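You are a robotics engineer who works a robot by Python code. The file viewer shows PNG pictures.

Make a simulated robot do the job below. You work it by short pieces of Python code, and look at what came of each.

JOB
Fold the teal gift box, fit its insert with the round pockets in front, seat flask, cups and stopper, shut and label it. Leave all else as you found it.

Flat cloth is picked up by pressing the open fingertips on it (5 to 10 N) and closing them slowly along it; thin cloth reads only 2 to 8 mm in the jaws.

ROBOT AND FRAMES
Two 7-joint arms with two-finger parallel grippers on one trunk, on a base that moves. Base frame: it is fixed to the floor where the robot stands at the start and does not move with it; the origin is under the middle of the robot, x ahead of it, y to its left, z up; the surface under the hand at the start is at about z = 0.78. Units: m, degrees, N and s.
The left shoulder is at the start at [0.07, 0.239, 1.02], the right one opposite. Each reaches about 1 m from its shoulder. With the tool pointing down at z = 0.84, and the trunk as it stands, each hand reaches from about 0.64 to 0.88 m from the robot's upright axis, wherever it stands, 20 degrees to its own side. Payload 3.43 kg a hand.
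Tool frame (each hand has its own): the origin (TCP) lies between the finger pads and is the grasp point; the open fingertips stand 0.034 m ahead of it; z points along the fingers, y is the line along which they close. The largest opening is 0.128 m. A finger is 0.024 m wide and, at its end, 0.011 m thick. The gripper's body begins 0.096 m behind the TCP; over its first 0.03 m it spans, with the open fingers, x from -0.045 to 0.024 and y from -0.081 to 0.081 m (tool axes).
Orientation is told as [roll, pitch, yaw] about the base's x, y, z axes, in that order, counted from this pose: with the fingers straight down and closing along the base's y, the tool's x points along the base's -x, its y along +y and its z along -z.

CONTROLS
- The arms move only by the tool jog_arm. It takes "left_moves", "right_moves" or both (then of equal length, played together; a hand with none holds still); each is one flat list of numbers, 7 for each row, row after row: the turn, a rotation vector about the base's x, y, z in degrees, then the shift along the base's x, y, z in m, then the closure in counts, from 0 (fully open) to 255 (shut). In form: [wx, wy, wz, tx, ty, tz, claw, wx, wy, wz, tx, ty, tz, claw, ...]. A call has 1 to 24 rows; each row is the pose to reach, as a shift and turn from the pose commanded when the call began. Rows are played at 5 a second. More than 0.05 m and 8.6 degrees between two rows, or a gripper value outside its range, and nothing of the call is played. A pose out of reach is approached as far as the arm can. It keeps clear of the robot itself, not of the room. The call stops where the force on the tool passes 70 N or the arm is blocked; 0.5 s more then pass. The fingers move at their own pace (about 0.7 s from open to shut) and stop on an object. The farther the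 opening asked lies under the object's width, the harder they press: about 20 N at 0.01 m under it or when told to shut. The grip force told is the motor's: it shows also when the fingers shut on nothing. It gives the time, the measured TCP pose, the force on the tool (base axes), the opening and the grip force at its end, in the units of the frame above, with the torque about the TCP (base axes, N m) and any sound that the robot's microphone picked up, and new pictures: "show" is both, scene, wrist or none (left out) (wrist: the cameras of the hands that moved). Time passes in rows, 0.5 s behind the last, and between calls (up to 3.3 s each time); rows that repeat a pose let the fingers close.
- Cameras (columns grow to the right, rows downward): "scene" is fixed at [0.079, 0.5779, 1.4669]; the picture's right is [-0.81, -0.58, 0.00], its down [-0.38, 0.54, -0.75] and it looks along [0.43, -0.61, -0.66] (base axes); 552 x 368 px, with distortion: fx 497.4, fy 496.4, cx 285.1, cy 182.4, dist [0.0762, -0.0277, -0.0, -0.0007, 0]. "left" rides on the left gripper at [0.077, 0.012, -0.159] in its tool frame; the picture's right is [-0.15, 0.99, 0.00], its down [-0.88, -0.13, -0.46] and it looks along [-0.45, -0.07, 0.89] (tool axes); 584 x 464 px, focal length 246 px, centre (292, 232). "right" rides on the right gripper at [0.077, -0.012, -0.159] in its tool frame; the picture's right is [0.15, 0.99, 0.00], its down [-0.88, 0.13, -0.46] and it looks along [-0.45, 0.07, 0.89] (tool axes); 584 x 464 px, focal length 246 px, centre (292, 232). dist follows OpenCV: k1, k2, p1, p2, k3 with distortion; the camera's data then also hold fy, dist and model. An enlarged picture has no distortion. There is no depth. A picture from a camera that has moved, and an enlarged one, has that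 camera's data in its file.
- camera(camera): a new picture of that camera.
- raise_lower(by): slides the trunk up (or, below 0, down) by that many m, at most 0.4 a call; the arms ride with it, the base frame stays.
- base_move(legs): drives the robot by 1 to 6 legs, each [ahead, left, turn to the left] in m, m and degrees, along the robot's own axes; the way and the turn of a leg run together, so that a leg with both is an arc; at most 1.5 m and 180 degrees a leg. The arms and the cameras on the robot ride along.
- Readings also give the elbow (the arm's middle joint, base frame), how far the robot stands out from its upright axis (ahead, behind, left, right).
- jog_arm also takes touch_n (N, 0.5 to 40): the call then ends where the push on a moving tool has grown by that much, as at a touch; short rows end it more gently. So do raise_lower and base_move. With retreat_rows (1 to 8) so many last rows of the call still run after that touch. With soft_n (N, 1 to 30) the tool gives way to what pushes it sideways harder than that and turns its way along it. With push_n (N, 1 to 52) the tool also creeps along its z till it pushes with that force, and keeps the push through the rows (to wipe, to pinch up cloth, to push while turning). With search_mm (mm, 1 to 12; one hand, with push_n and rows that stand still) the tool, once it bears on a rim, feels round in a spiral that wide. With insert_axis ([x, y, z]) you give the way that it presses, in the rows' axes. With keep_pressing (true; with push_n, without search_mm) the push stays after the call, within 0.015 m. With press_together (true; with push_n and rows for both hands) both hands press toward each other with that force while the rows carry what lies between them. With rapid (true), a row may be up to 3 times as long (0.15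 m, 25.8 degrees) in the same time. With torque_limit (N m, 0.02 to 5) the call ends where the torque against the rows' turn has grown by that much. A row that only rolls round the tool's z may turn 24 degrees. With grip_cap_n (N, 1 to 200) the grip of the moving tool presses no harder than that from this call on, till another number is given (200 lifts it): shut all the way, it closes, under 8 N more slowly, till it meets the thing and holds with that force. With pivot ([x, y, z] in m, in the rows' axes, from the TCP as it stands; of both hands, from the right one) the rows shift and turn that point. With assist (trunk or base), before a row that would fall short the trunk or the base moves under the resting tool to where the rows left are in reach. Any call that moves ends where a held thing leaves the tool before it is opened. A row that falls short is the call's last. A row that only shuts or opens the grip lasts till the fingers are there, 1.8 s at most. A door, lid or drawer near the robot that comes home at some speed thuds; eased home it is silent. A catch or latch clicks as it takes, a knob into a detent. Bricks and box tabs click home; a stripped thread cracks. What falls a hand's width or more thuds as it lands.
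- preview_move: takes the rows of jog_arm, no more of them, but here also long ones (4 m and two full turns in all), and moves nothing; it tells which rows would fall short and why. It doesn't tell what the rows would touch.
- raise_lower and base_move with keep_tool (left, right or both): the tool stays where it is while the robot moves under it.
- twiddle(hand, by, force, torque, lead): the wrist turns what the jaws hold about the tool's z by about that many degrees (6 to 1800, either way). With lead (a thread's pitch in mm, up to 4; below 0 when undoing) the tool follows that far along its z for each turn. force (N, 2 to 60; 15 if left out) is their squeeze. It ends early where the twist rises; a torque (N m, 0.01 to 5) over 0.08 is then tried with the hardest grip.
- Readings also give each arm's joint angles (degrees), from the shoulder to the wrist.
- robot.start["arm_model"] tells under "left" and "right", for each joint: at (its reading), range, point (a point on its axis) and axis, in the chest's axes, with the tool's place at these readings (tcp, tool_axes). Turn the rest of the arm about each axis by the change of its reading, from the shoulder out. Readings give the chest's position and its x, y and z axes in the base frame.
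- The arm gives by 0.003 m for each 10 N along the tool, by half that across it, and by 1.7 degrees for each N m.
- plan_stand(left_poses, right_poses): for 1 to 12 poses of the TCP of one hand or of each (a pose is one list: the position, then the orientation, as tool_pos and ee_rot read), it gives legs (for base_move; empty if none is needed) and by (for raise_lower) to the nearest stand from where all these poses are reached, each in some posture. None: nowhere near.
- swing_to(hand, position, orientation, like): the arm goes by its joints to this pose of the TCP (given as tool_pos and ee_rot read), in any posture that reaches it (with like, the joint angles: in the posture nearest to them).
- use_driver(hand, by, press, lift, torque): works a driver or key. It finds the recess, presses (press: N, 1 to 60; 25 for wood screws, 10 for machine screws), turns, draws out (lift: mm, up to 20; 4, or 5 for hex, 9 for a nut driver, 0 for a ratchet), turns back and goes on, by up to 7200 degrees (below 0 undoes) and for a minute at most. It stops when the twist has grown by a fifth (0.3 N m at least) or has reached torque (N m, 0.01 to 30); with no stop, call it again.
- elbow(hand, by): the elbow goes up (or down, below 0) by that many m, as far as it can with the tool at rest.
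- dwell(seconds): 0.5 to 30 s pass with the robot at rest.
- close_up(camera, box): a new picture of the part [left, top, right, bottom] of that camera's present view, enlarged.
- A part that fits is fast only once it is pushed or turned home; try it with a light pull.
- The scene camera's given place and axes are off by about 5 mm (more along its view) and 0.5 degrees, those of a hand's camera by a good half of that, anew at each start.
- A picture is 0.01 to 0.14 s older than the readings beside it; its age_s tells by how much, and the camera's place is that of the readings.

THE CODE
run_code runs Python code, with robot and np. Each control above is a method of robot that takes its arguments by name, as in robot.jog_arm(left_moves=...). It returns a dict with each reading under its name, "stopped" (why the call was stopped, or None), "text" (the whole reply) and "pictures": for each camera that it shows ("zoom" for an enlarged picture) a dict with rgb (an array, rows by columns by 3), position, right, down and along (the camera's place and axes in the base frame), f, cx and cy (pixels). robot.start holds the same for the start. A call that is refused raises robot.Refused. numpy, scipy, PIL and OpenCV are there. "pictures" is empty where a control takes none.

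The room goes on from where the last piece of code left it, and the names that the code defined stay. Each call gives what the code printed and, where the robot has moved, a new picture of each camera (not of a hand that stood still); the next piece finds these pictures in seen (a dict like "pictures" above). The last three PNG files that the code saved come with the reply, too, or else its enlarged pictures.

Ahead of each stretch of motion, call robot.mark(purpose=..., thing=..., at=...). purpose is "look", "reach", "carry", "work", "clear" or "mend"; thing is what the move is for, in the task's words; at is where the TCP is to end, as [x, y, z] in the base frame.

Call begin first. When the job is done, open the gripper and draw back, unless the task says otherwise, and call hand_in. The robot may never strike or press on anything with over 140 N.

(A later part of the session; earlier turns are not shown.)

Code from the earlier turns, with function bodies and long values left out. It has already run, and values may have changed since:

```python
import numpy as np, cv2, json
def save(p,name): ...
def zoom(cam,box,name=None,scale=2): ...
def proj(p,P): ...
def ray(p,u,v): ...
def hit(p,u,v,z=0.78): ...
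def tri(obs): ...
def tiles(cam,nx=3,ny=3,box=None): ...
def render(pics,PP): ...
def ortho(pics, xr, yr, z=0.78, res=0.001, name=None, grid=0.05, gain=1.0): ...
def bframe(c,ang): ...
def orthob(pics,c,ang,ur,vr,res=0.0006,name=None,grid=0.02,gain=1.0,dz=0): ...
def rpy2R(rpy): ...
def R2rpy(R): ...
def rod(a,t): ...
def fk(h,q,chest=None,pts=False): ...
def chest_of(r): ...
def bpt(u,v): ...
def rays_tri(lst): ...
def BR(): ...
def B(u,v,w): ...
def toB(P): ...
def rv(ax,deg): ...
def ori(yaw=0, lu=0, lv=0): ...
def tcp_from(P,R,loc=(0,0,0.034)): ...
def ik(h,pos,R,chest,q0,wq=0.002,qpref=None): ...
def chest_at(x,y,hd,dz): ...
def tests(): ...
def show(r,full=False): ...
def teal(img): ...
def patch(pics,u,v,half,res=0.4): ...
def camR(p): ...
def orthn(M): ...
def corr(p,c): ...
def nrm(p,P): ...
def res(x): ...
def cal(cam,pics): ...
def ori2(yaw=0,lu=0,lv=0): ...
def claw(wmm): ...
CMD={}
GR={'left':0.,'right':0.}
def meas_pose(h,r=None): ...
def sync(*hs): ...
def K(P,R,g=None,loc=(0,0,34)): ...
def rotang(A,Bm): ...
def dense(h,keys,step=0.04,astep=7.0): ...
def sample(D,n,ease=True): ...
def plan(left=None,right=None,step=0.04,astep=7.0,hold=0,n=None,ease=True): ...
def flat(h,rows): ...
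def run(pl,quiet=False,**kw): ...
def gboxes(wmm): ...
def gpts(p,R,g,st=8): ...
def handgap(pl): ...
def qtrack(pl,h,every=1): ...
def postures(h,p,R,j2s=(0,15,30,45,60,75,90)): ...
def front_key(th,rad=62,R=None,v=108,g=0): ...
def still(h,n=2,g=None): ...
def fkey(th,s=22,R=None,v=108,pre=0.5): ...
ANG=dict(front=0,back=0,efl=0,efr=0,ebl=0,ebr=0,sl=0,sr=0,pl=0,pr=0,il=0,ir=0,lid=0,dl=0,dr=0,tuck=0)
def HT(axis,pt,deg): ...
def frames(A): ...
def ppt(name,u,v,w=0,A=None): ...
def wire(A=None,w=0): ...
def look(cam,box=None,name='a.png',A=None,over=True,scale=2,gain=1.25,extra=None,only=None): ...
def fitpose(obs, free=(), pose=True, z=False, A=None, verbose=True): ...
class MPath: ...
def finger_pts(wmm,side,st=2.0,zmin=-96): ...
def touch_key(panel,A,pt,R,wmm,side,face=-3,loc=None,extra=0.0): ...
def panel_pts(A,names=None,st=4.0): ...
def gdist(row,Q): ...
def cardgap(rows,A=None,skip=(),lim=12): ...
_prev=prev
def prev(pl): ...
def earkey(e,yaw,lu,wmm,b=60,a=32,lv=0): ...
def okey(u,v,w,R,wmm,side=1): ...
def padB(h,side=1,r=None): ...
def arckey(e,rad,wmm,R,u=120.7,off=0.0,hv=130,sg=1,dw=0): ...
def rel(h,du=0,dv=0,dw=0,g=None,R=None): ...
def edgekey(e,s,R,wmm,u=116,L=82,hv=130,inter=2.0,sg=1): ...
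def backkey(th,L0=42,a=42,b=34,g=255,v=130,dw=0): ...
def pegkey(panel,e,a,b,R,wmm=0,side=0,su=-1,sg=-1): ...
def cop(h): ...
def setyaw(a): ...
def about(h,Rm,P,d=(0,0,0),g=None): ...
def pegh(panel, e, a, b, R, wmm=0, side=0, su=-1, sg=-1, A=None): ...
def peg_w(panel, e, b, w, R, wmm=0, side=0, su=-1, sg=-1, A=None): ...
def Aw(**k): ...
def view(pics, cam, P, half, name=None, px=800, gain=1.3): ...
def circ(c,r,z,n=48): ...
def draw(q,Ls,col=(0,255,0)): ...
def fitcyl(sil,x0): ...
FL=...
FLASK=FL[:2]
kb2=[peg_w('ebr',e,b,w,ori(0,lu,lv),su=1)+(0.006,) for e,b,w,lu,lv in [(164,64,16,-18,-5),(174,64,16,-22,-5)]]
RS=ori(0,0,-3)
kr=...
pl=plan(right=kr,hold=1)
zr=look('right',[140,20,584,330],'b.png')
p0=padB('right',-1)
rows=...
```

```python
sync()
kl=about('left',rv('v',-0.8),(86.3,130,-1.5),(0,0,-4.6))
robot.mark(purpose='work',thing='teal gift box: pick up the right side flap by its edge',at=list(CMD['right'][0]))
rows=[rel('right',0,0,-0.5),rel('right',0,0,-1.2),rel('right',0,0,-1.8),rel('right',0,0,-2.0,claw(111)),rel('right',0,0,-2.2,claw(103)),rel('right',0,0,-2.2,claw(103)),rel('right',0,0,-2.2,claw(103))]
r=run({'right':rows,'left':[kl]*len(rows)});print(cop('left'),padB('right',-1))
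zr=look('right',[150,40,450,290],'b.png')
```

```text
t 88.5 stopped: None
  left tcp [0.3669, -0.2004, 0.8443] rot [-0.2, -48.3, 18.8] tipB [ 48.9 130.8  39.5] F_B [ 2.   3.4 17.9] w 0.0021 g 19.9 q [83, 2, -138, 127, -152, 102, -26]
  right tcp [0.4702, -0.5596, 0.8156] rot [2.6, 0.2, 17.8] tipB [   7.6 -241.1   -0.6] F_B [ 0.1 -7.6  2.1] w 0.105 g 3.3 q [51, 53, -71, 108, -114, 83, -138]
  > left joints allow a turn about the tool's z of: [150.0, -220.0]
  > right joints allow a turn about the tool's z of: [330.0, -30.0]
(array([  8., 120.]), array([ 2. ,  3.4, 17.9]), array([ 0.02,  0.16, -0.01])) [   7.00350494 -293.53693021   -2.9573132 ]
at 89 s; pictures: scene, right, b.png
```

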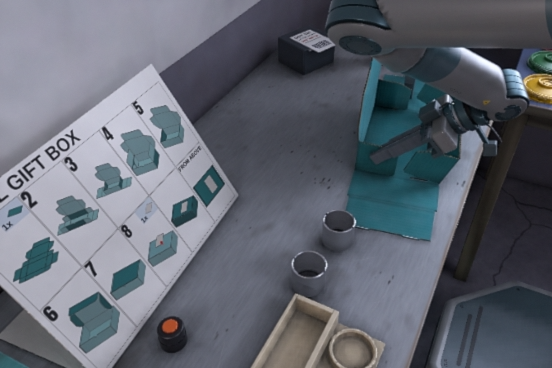

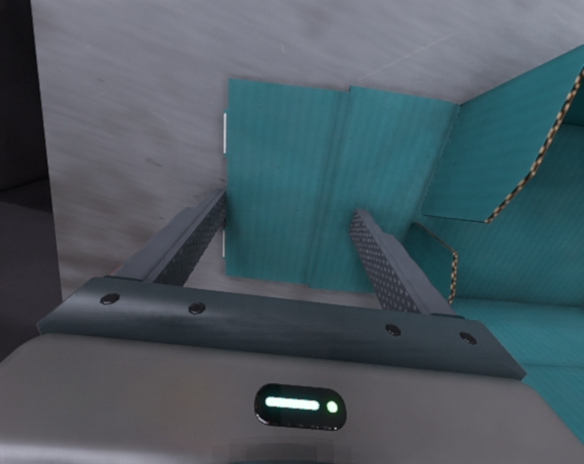

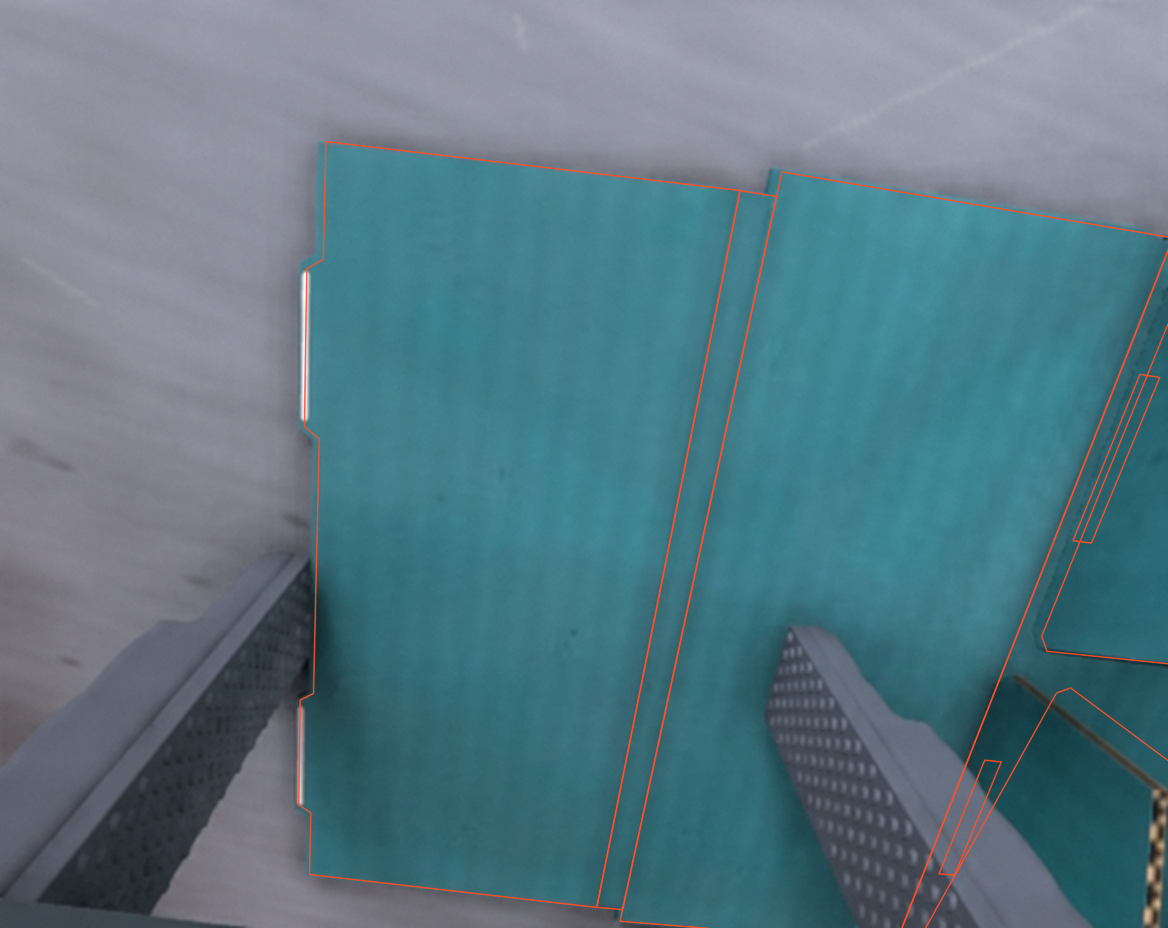

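```python
ANG['ebr']=88
gs=[1,2.2,4,6.5,10,14,19,25,31,37,43,48,48]
rows=[rel('right',0,79*(1-np.cos(np.radians(g)))-0.02*g,79*np.sin(np.radians(g))-0.02*g) for g in gs]
robot.mark(purpose='work',thing='teal gift box: lift the right side flap',at=list(rows[-1][0]))
r=run({'right':rows});print(cop('left'),padB('right',-1))
ANG.update(pr=24,ir=24)
zr=look('right',[150,40,450,290],'b.png');zl=look('left',[0,130,200,290],'c.png')
```

```text
t 91.4 stopped: None
  left tcp [0.3669, -0.2004, 0.8443] rot [-0.3, -48.5, 18.9] tipB [ 49.  130.8  39.6] F_B [ 1.6  2.7 17.5] w 0.0021 g 20.0 q [83, 2, -138, 126, -152, 102, -26]
  right tcp [0.4618, -0.5318, 0.8719] rot [3.4, 0.2, 18.0] tipB [   8.5 -211.6   55.7] F_B [ 0.2 -0.9  0.5] w 0.1033 g 0.1 q [55, 52, -69, 114, -110, 89, -132]
  > right joints allow a turn about the tool's z of: [320.0, -40.0]
(array([ 10., 123.]), array([ 1.6,  2.7, 17.5]), array([0.03, 0.14, 0.02])) [   8.02898715 -263.14899006   52.6859187 ]
at 91 s; pictures: scene, right, b.png, c.png
```

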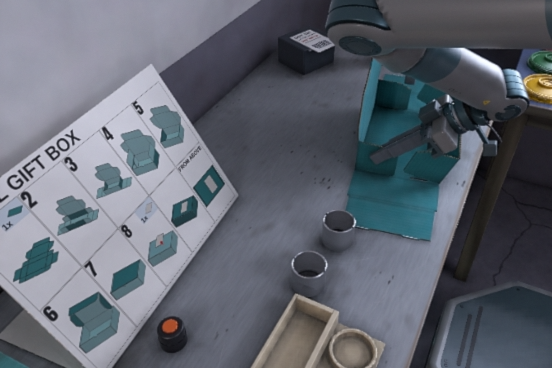

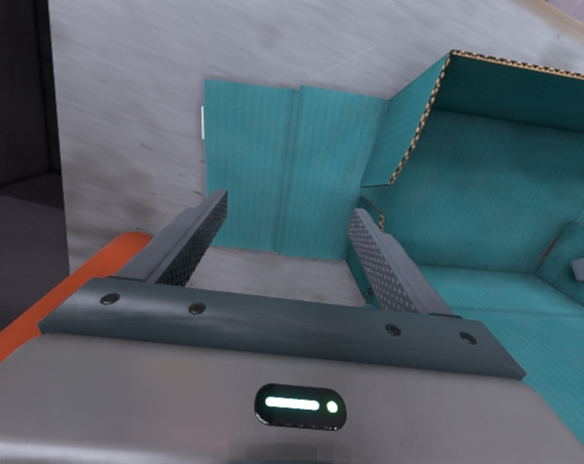

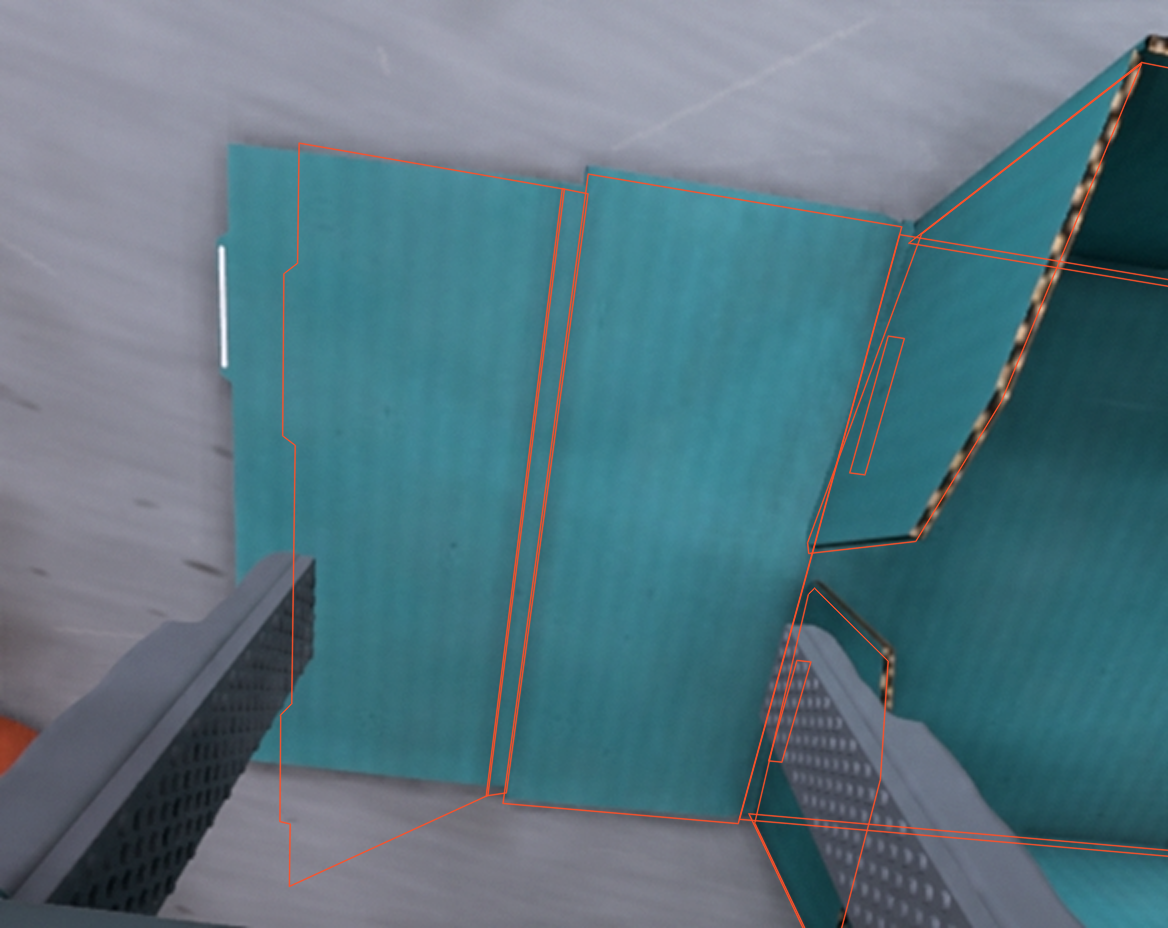

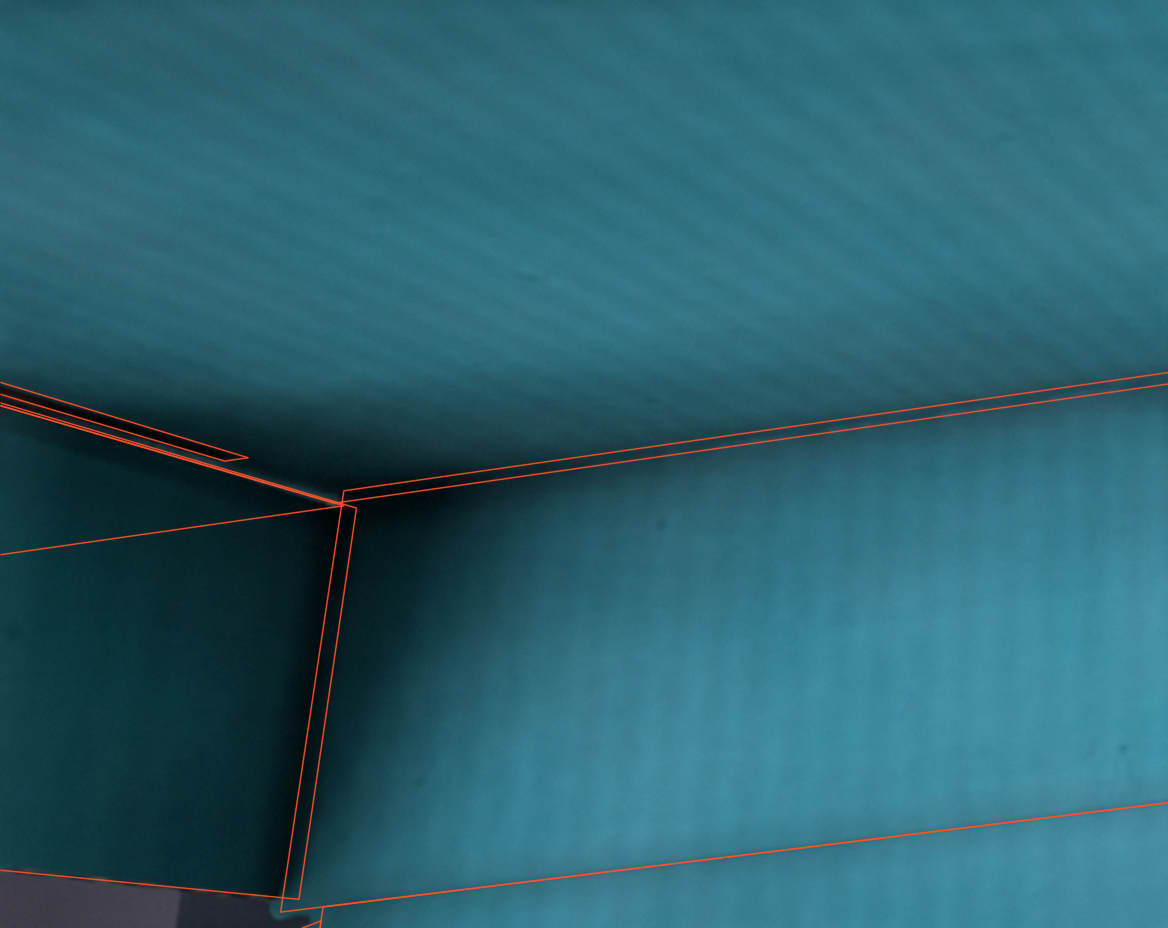

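```python
ANG.update(pr=0,ir=0)
fitpose([(zr,903,220,'floor',-86.3,-133.3),(zr,587,166,'sr',-88,-211.5),(zr,503,797,'sr',88,-211.5),(zr,229,144,'ir',-81,-294),(zr,224,245,'ir',-59,-296.5),(zr,226,367,'ir',-32,-296.5)],free=['sr','ir'])
zr=look('right',[170,60,410,280],'b.png');zs=look('scene',[360,55,450,115],'a.png')
```

```text
box [ 0.3829 -0.333   0.7822] 18.81 {'sr': np.float64(-0.6), 'ir': np.float64(-2.1)} res mm [-0.6  0.7 -0.  -0.5  0.7 -0.1  0.4 -0.2 -0.4  0.5 -0.2 -0.6]
at 91 s; pictures: b.png, a.png
```

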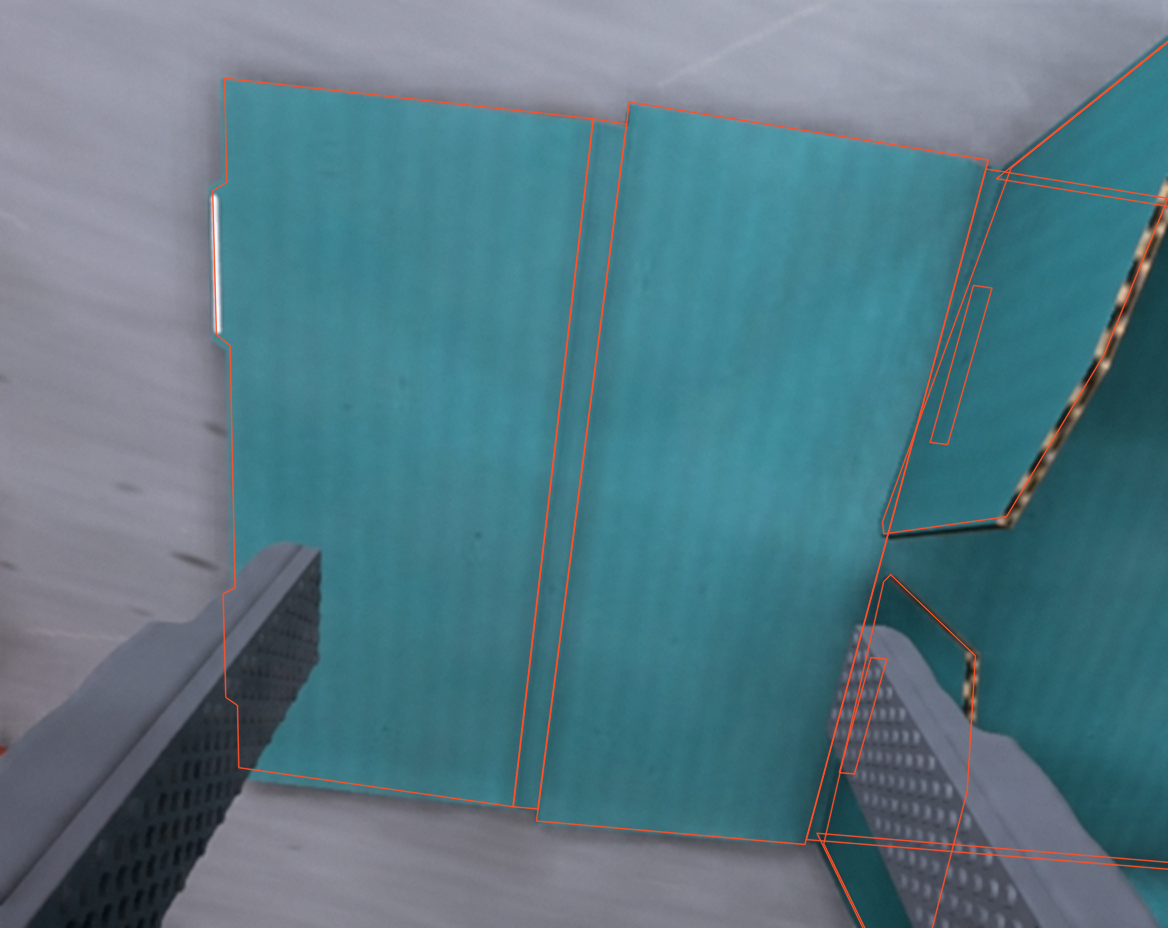

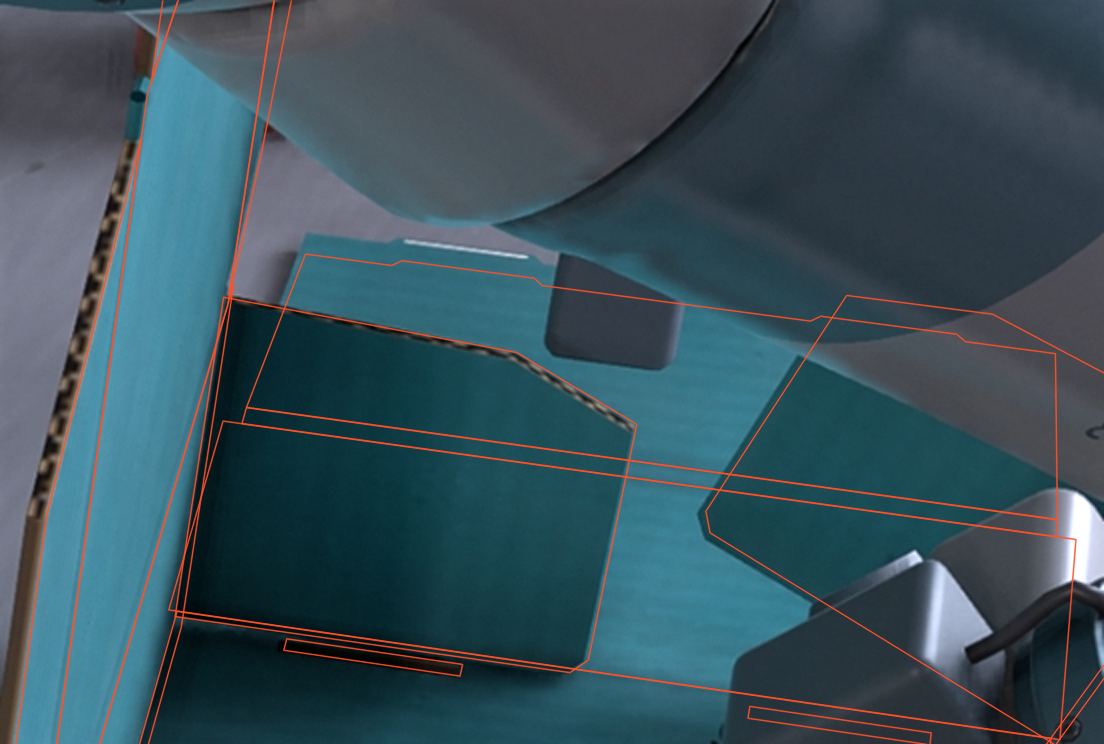

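```python
ANG.update(sr=0,ir=0);sync('right')
def sidepeg(s,w,lam,u=-12,sg=-1,wmm=0,which='in'):
    # point given: the inner finger's back corner ('in'), its pad edge ('inpad') or the outer finger's pad edge ('out')
    y={'in':-sg*(wmm/2+9),'inpad':-sg*wmm/2,'out':sg*wmm/2}[which]
    return K(B(u,sg*s,w),ori(0,0,sg*lam),claw(wmm),loc=(0,y,34))
kr=[sidepeg(285,48,18,u=-5,wmm=30),sidepeg(308,30,30),sidepeg(308,15,33)+(0.015,)]
pr=plan(right=kr,hold=0)['right'];n=len(pr)
L0pose=(CMD['left'][0].copy(),CMD['left'][1].copy(),255.)
rolls=[0]*(n-2)+[0.8,2,3.5,5,6.5,7.5,7.5]
pl={'right':pr+[pr[-1]]*(len(rolls)-n),'left':[about('left',rv('u',-a),(0,133.3,-3)) for a in rolls]}
_prev(pl);print('flask gap',min(np.linalg.norm(gpts(*row)[:,:2]-FLASK,axis=1).min() for row in pl['right'])-FL[2],'lowest',min(gpts(*row)[:,2].min() for row in pl['right'])-0.7795)
test={'right':[pr[-1],sidepeg(280,25,38),sidepeg(220,45,40),sidepeg(168,54,40),sidepeg(135,66,42),sidepeg(133,92,45,wmm=20),sidepeg(105,96,42,wmm=40),sidepeg(135,60,22,wmm=70,which='out'),sidepeg(135,25,0,wmm=10,which='out')]}
prev(test)
for x in qtrack(test,'right'): print(x)
```

```text
12 rows; right hand would fall short: row 6, 7, 8, 9, 10, 11, 12 (row 6: joint 7 at its end (1 is at the shoulder); short by 0.013 m and 3.0 degrees; another posture of the arm reaches the last pose; with assist the robot looks for a place from which the rows are in reach)
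flask gap 0.02540031797204392 lowest 0.006818197687092686
9 rows; right hand would fall short: row 1, 2, 3 (row 1: joint 7 at its end (1 is at the shoulder); short by 0.018 m and 4.0 degrees; another posture of the arm reaches the last pose; with assist the robot looks for a place from which the rows are in reach)
([26, 56, -33, 90, -90, 84, -171], 8, 5)
([22, 52, -24, 90, -90, 90, -171], 8, 5)
([22, 50, -24, 95, -87, 89, -169], 0, 0)
([22, 48, -27, 101, -90, 87, -162], 0, 0)
([23, 46, -28, 104, -89, 85, -158], 0, 0)
([23, 47, -26, 104, -85, 86, -159], 0, 0)
([24, 46, -29, 107, -89, 85, -154], 0, 0)
([33, 42, -40, 118, -107, 95, -135], 0, 0)
([40, 39, -56, 118, -124, 104, -127], 0, 0)
at 91 s; pictures: scene, z.png
```

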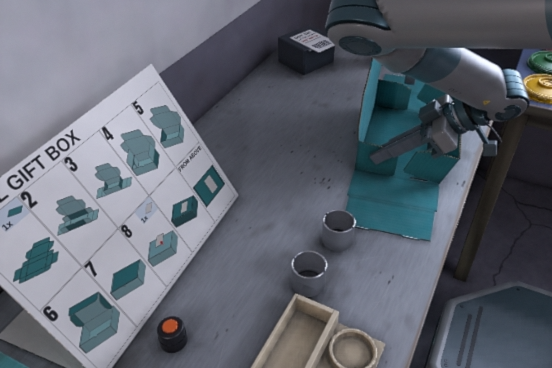

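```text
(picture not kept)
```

```python
def sidepeg(s,w,lam,u=-12,sg=-1,wmm=0,which='in',yaw=0):
    y={'in':-sg*(wmm/2+9),'inpad':-sg*wmm/2,'out':sg*wmm/2}[which]
    return K(B(u,sg*s,w),ori(yaw,0,sg*lam),claw(wmm),loc=(0,y,34))
kr=[sidepeg(285,50,18,u=-5,wmm=30,yaw=-12),sidepeg(311,32,30,yaw=-22),sidepeg(311,17,33,yaw=-24)+(0.015,)]
pr=plan(right=kr,hold=0)['right'];n=len(pr)
rolls=[0]*(n-2)+[0.8,2,3.5,5,6.5,7.5,7.5]
pl={'right':pr+[pr[-1]]*(len(rolls)-n),'left':[about('left',rv('u',-a),(0,133.3,-3)) for a in rolls]}
pv=_prev(pl);fg=min(np.linalg.norm(gpts(*row)[:,:2]-FLASK,axis=1).min() for row in pl['right'])-FL[2];lo=min(gpts(*row)[:,2].min() for row in pl['right'])-0.7795;print(fg,lo)
if 'every row' in pv['text'] and fg>0.02 and lo>0.003:
    robot.mark(purpose='mend',thing='teal gift box: tip it to get under the right side flap',at=list(pl['right'][-1][0]))
    r=run(pl)
    zr=look('right',[150,0,584,330],'b.png',over=False);zs=look('scene',[330,40,480,250],'a.png')
```

```text
13 rows; every row is in reach
0.015427252668647872 0.007101632224055909
at 91 s; pictures: scene
```

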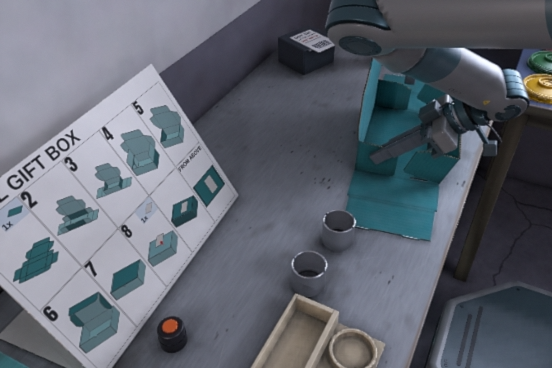

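```python
kr=[sidepeg(285,50,18,u=-28,wmm=30,yaw=-12),sidepeg(311,32,30,u=-36,yaw=-22),sidepeg(311,17,33,u=-36,yaw=-24)+(0.015,)]
pr=plan(right=kr,hold=0)['right'];n=len(pr)
rolls=[0]*(n-2)+[0.8,2,3.5,5,6.5,7.5,7.5]
pl={'right':pr+[pr[-1]]*(len(rolls)-n),'left':[about('left',rv('u',-a),(0,133.3,-3)) for a in rolls]}
pv=_prev(pl);fg=min(np.linalg.norm(gpts(*row)[:,:2]-FLASK,axis=1).min() for row in pl['right'])-FL[2];lo=min(gpts(*row)[:,2].min() for row in pl['right'])-0.7795;print(fg,lo)
if 'every row' in pv['text'] and fg>0.02 and lo>0.003:
    robot.mark(purpose='mend',thing='teal gift box: tip it to get under the right side flap',at=list(pl['right'][-1][0]))
    r=run(pl)
    zr=look('right',[150,0,584,330],'b.png');zs=look('scene',[330,40,480,250],'a.png')
```

```text
13 rows; every row is in reach
0.03886491899634463 0.007101632224055909
t 94.2 stopped: None
  left tcp [0.3656, -0.1945, 0.8436] rot [-10.9, -48.2, 27.1] tipB [ 53.8 133.9  39.1] F_B [ 3.   1.5 17.8] w 0.0024 g 19.5 q [82, 5, -139, 129, -160, 101, -22]
  right tcp [0.4521, -0.6659, 0.8231] rot [30.7, 12.6, -1.5] tipB [ -41.8 -319.    12.4] F_B [ 0.2  0.5 -0.4] w 0.0 g 15.3 q [39, 68, -60, 91, -74, 69, -157]
  > left joints allow a turn about the tool's z of: [160.0, -200.0]
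  > right joints allow a turn about the tool's z of: [330.0, -10.0]
at 94 s; pictures: scene, right, left, b.png, a.png
```

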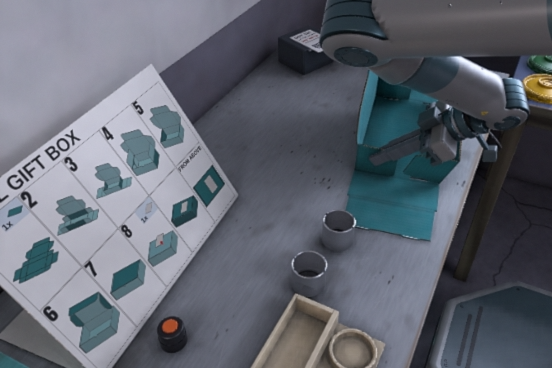

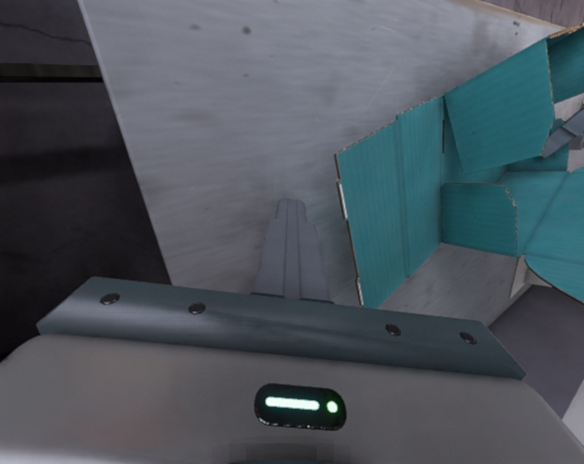

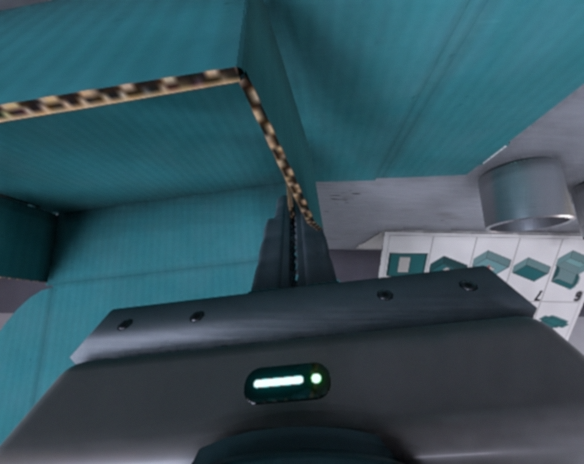

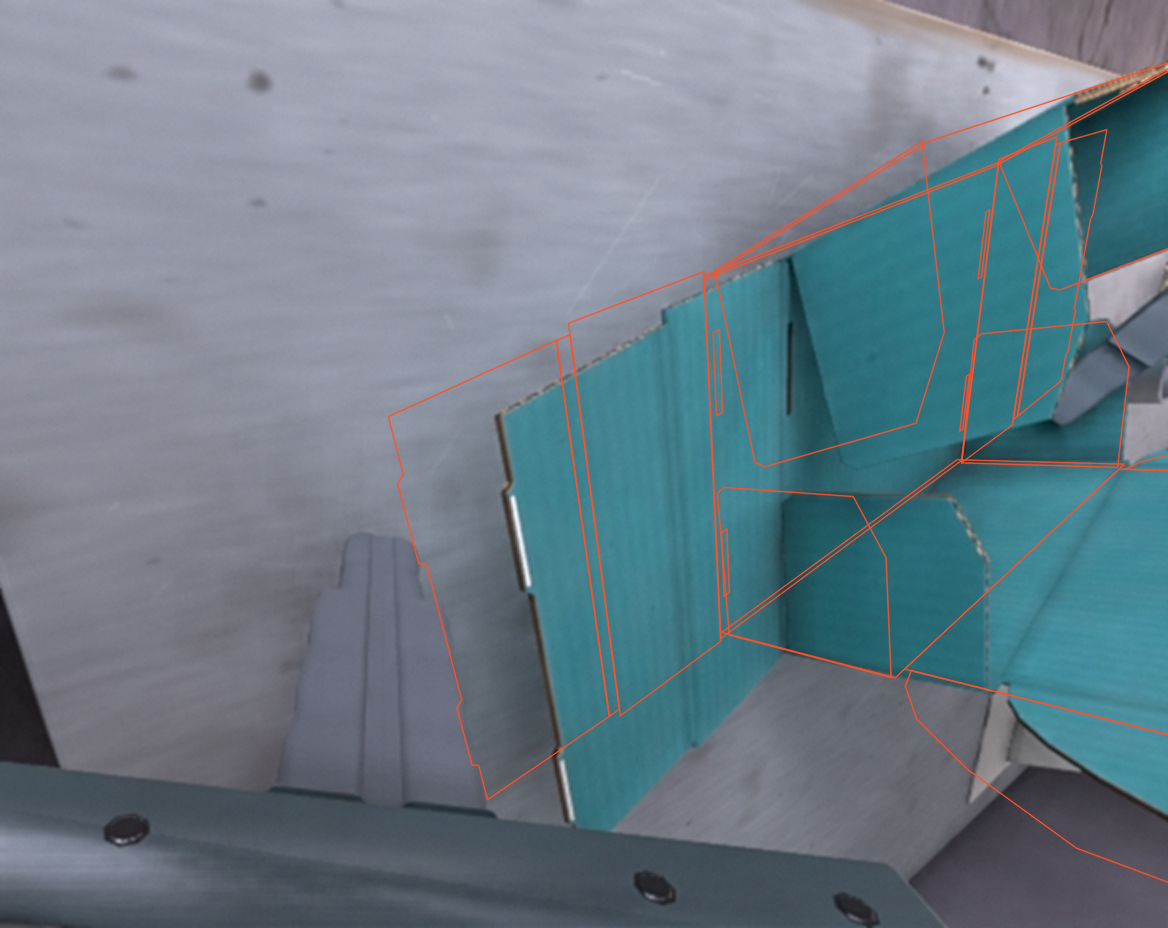

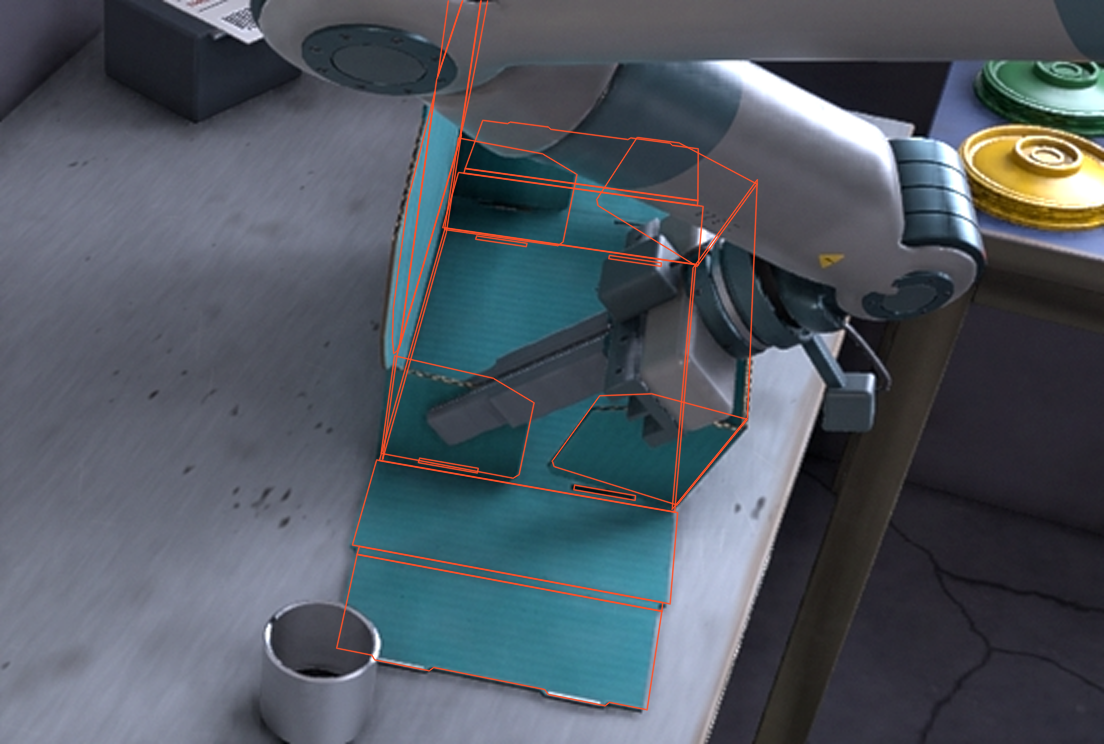

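```python
kr=[sidepeg(s,w,lam,u=u,yaw=y)+(st,) for s,w,lam,u,y,st in [(279,19,34,-36,-24,0.02),(262,50,35,-32,-20,0.02),(245,71,36,-26,-16,0.02),(228,86,37,-18,-12,0.02),(208,91,38,-10,-8,0.02),(188,87,39,-2,-4,0.02),(169,77,40,5,-1,0.018),(152,68,41,10,0,0.014),(136,66,42,10,0,0.01)]]
pr=plan(right=kr,hold=2,ease=False)['right'];n=len(pr)
rolls=np.interp(np.arange(n),[0,1,6,n],[0,0,7.5,7.5])
pl={'right':pr,'left':[about('left',rv('u',a),(0,133.3,-3)) for a in rolls]}
pv=_prev(pl);fg=min(np.linalg.norm(gpts(*row)[:,:2]-FLASK,axis=1).min() for row in pl['right'])-FL[2];print(fg)
if 'every row' in pv['text'] and fg>0.02:
    robot.mark(purpose='work',thing='teal gift box: raise the right side wall',at=list(pl['right'][-1][0]))
    r=run(pl);print(cop('left'));ANG.update(sr=89,pr=6,ir=6,efr=88)
    zr=look('right',[150,0,584,330],'b.png');zs=look('scene',[330,40,480,250],'a.png');zl=look('left',[0,60,292,292],'c.png')
```

```text
15 rows; every row is in reach
0.017234667254894375
at 94 s; pictures: scene
```

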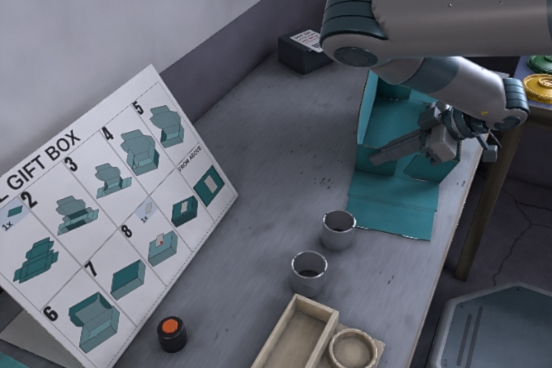

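```python
def flaskgap(rows):
    o=1e9
    for row in rows:
        Q=gpts(*row[:3]);dr=np.maximum(np.linalg.norm(Q[:,:2]-FLASK,axis=1)-FL[2],0);dz=np.maximum(Q[:,2]-0.996,0);o=min(o,np.hypot(dr,dz).min())
    return round(o*1000)
kr=[sidepeg(s,w,lam,u=u,yaw=y)+(st,) for s,w,lam,u,y,st in [(279,19,34,-36,-24,0.02),(262,50,35,-34,-20,0.02),(245,71,36,-30,-16,0.02),(228,86,37,-24,-12,0.02),(208,91,38,-18,-8,0.02),(188,87,39,-11,-4,0.02),(169,77,40,-5,-1,0.018),(152,68,41,0,0,0.014),(136,66,42,2,0,0.01)]]
pr=plan(right=kr,hold=2,ease=False)['right'];n=len(pr)
rolls=np.interp(np.arange(n),[0,1,6,n],[0,0,7.5,7.5])
pl={'right':pr,'left':[about('left',rv('u',a),(0,133.3,-3)) for a in rolls]}
pv=_prev(pl);fg=flaskgap(pr);print(fg)
if 'every row' in pv['text'] and fg>20:
    robot.mark(purpose='work',thing='teal gift box: raise the right side wall',at=list(pl['right'][-1][0]))
    r=run(pl);print(cop('left'));ANG.update(sr=89,pr=6,ir=6,efr=88)
    zr=look('right',[150,0,584,330],'b.png');zs=look('scene',[330,40,480,250],'a.png');zl=look('left',[0,60,292,292],'c.png')
```

```text
15 rows; every row is in reach
30
t 97.2 stopped: None
  left tcp [0.3673, -0.2024, 0.8443] rot [-0.2, -48.7, 19.1] tipB [ 52.9 128.6  39.6] F_B [ 0.1  1.5 13.1] w 0.0023 g 20.5 q [83, 2, -138, 126, -152, 102, -26]
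  right tcp [0.4378, -0.4906, 0.8704] rot [41.8, -0.2, 19.0] tipB [   1.2 -144.3   62.8] F_B [-0.8 -4.2  3. ] w 0.0 g 15.4 q [42, 57, -59, 103, -77, 66, -160]
  > left joints allow a turn about the tool's z of: [150.0, -220.0]
  > right joints allow a turn about the tool's z of: [340.0, -10.0]
(array([ 35., 126.]), array([ 0.1,  1.5, 13.1]), array([ 0.05, -0.1 ,  0.1 ]))
at 97 s; pictures: scene, right, left, b.png, a.png, c.png
```

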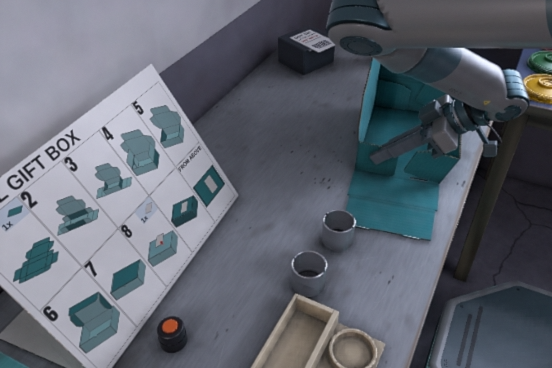

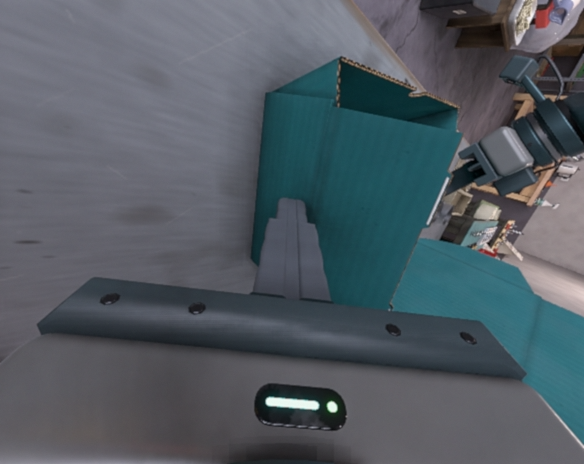

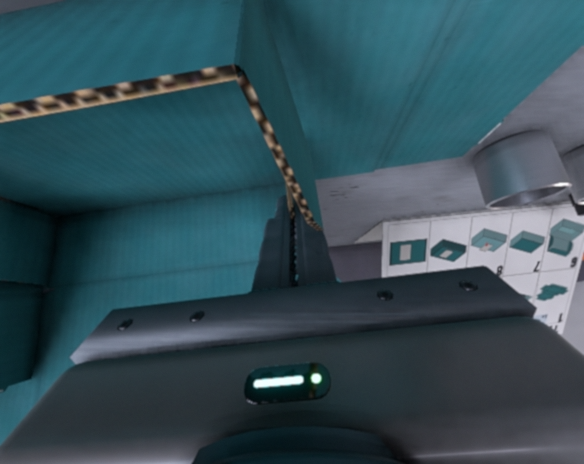

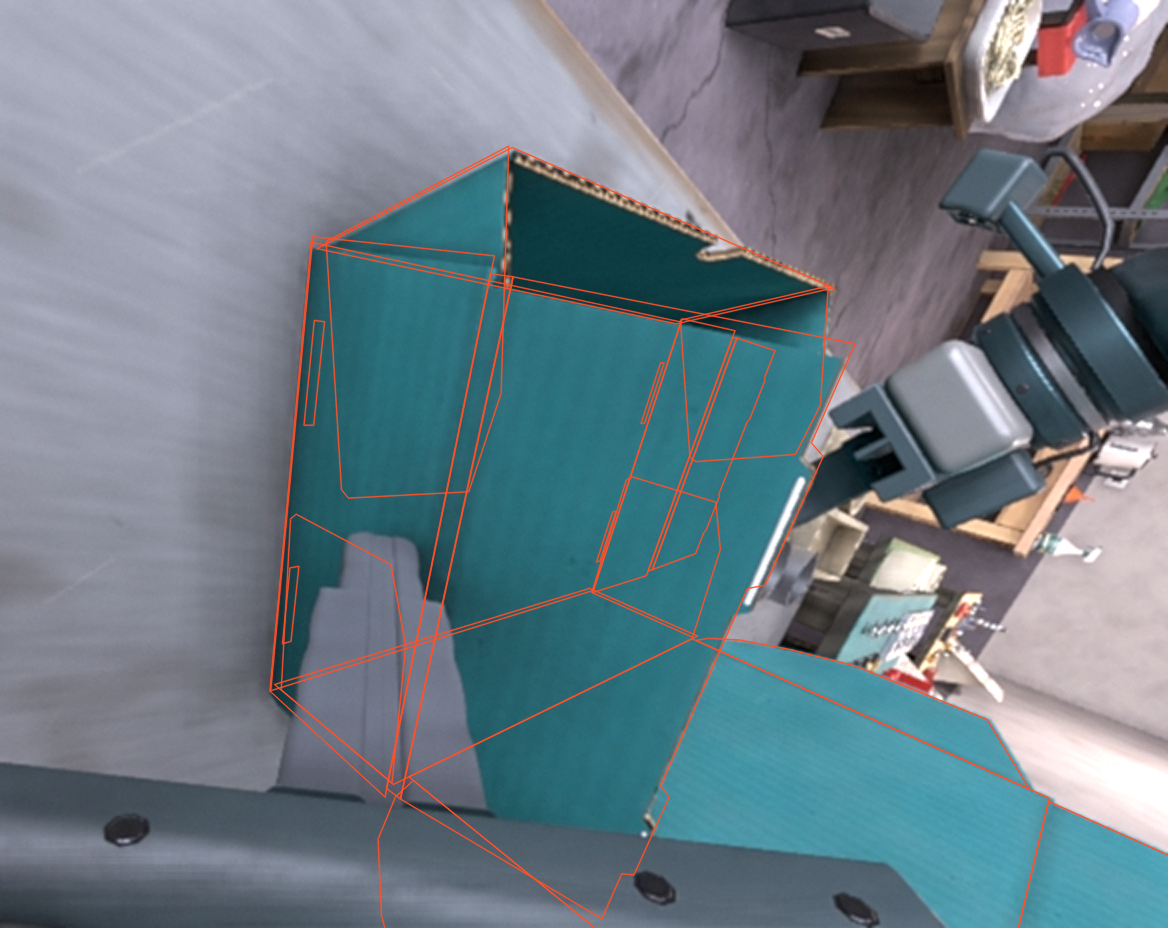

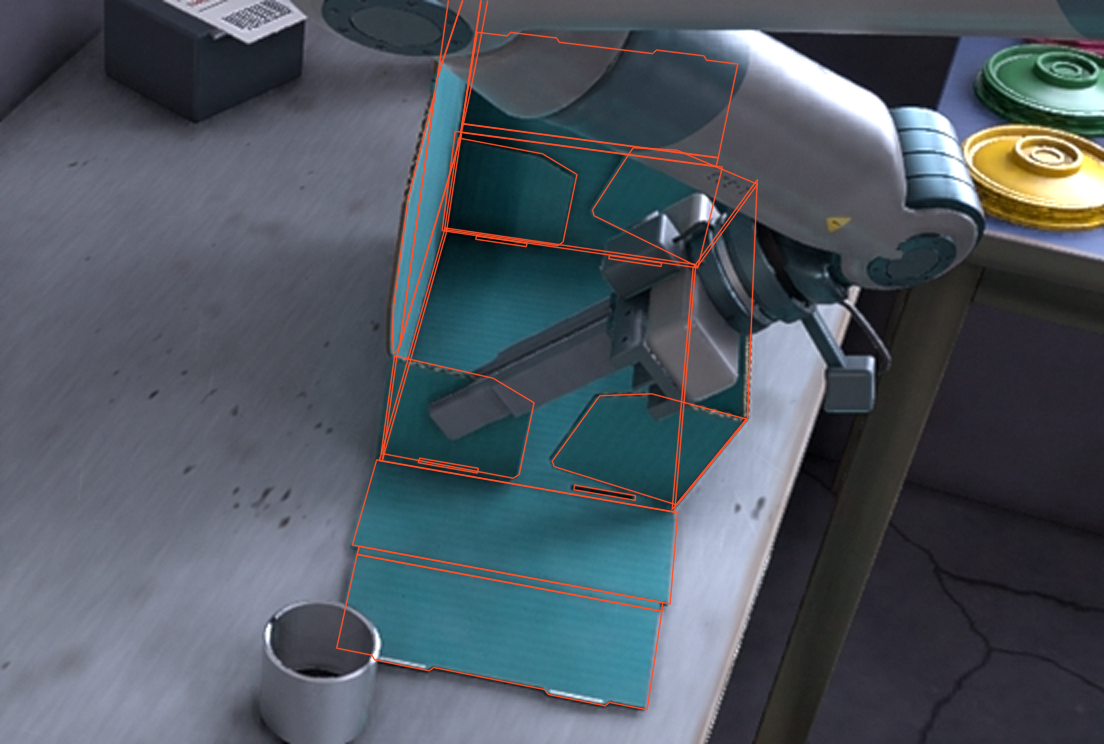

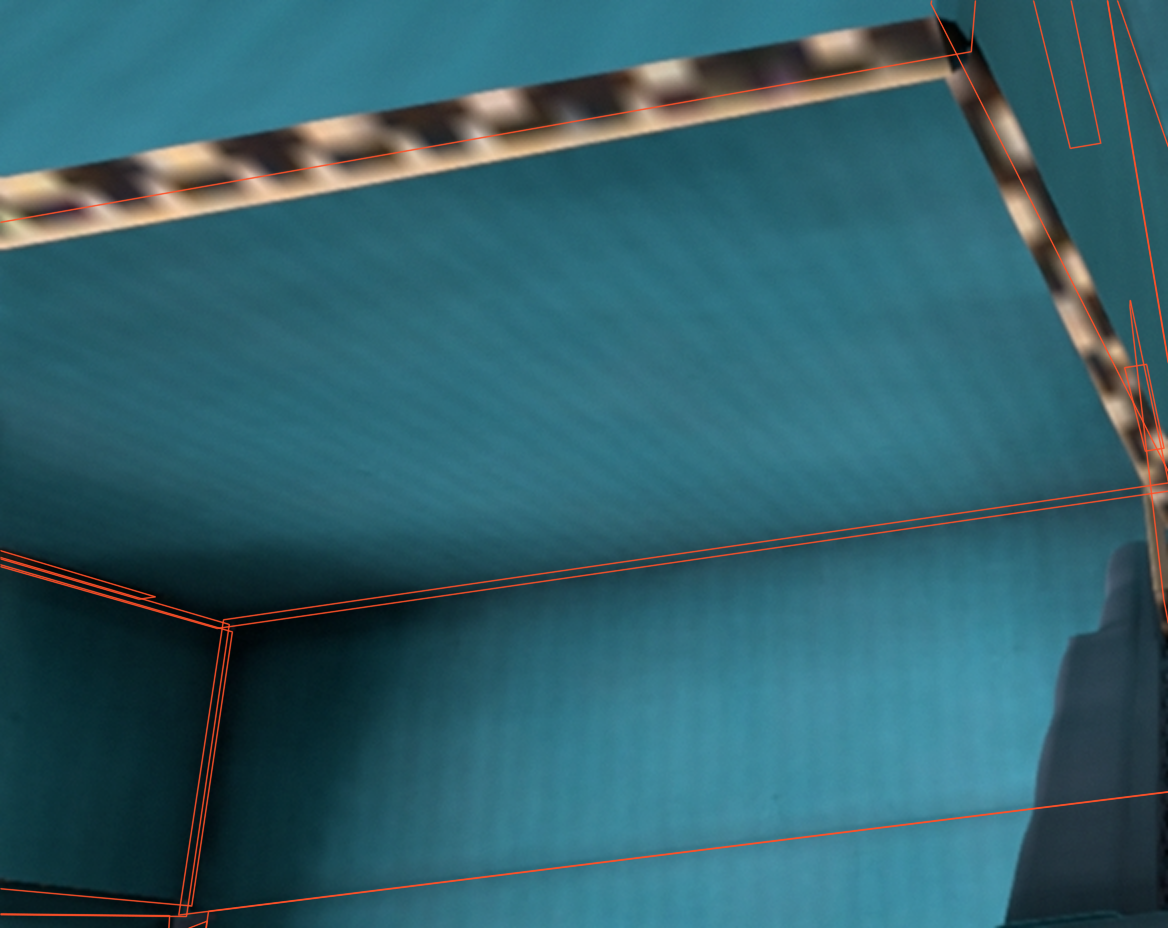

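```python
def lagclaw(h,rows,n=1):
    g=[GR[h]]*n+[r_[2] for r_ in rows];rows=rows+[rows[-1]]*n
    return [(r_[0],r_[1],gg) for r_,gg in zip(rows,g)]
def rollrows1(sg,u):
    A=[(138,75,43,0),(138,84,44,4),(136,92,45,12),(128,97,45,22),(119,100,44,31),(110,100,43,39),(101,98,41,46)]
    Bk=[(140,63,36,52),(137,62,30,58),(136.5,60,24,58),(136.5,58,19,58),(136.5,56,14,58)]
    return [sidepeg(s,w,l,u=u,sg=sg,wmm=d) for s,w,l,d in A]+[sidepeg(s,w,l,u=u,sg=sg,wmm=d,which='out') for s,w,l,d in Bk]
rows=lagclaw('right',rollrows1(-1,4));rows+=[rows[-1]]
pl={'right':rows,'left':[about('left',rv('v',-0.6),(86.3,130,-1.5),(0,0,-0.3))]*len(rows)}
pv=_prev(pl);print(flaskgap(rows),handgap(pl))
if 'every row' in pv['text']:
    robot.mark(purpose='work',thing='teal gift box: roll the right inner wall over the ears',at=list(rows[-1][0]))
    r=run(pl);print(cop('left'),padB('right',-1),padB('right',1));ANG.update(sr=89,pr=52,ir=52,front=80)
    zr=look('right',[100,0,584,330],'b.png');zl=look('left',[0,60,292,292],'c.png',gain=1.8)
```

```text
14 rows; every row is in reach
28 [195, 195, 193, 185, 176, 167, 158, 147, 137, 133, 131, 117, 117, 117]
t 100.1 stopped: None
  left tcp [0.3675, -0.1999, 0.8438] rot [0.3, -49.3, 19.1] tipB [ 54.1 131.2  39.4] F_B [ 5.1  6.8 15.9] w 0.0022 g 19.6 q [82, 1, -138, 126, -152, 103, -26]
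  right tcp [0.4265, -0.4478, 0.8938] rot [14.9, -0.3, 18.8] tipB [   4.4 -114.    78.7] F_B [ -3.9 -15.2  31.8] w 0.0569 g 0.1 q [55, 48, -69, 117, -104, 83, -127]
  > left joints allow a turn about the tool's z of: [150.0, -220.0]
  > right joints allow a turn about the tool's z of: [310.0, -40.0]
(array([  5., 110.]), array([ 5.1,  6.8, 15.9]), array([0.09, 0.07, 0.36])) [   4.45088951 -141.51947852   71.41735762] [  4.37948736 -86.5326726   86.048013  ]
at 101 s; pictures: scene, right, b.png, c.png
```

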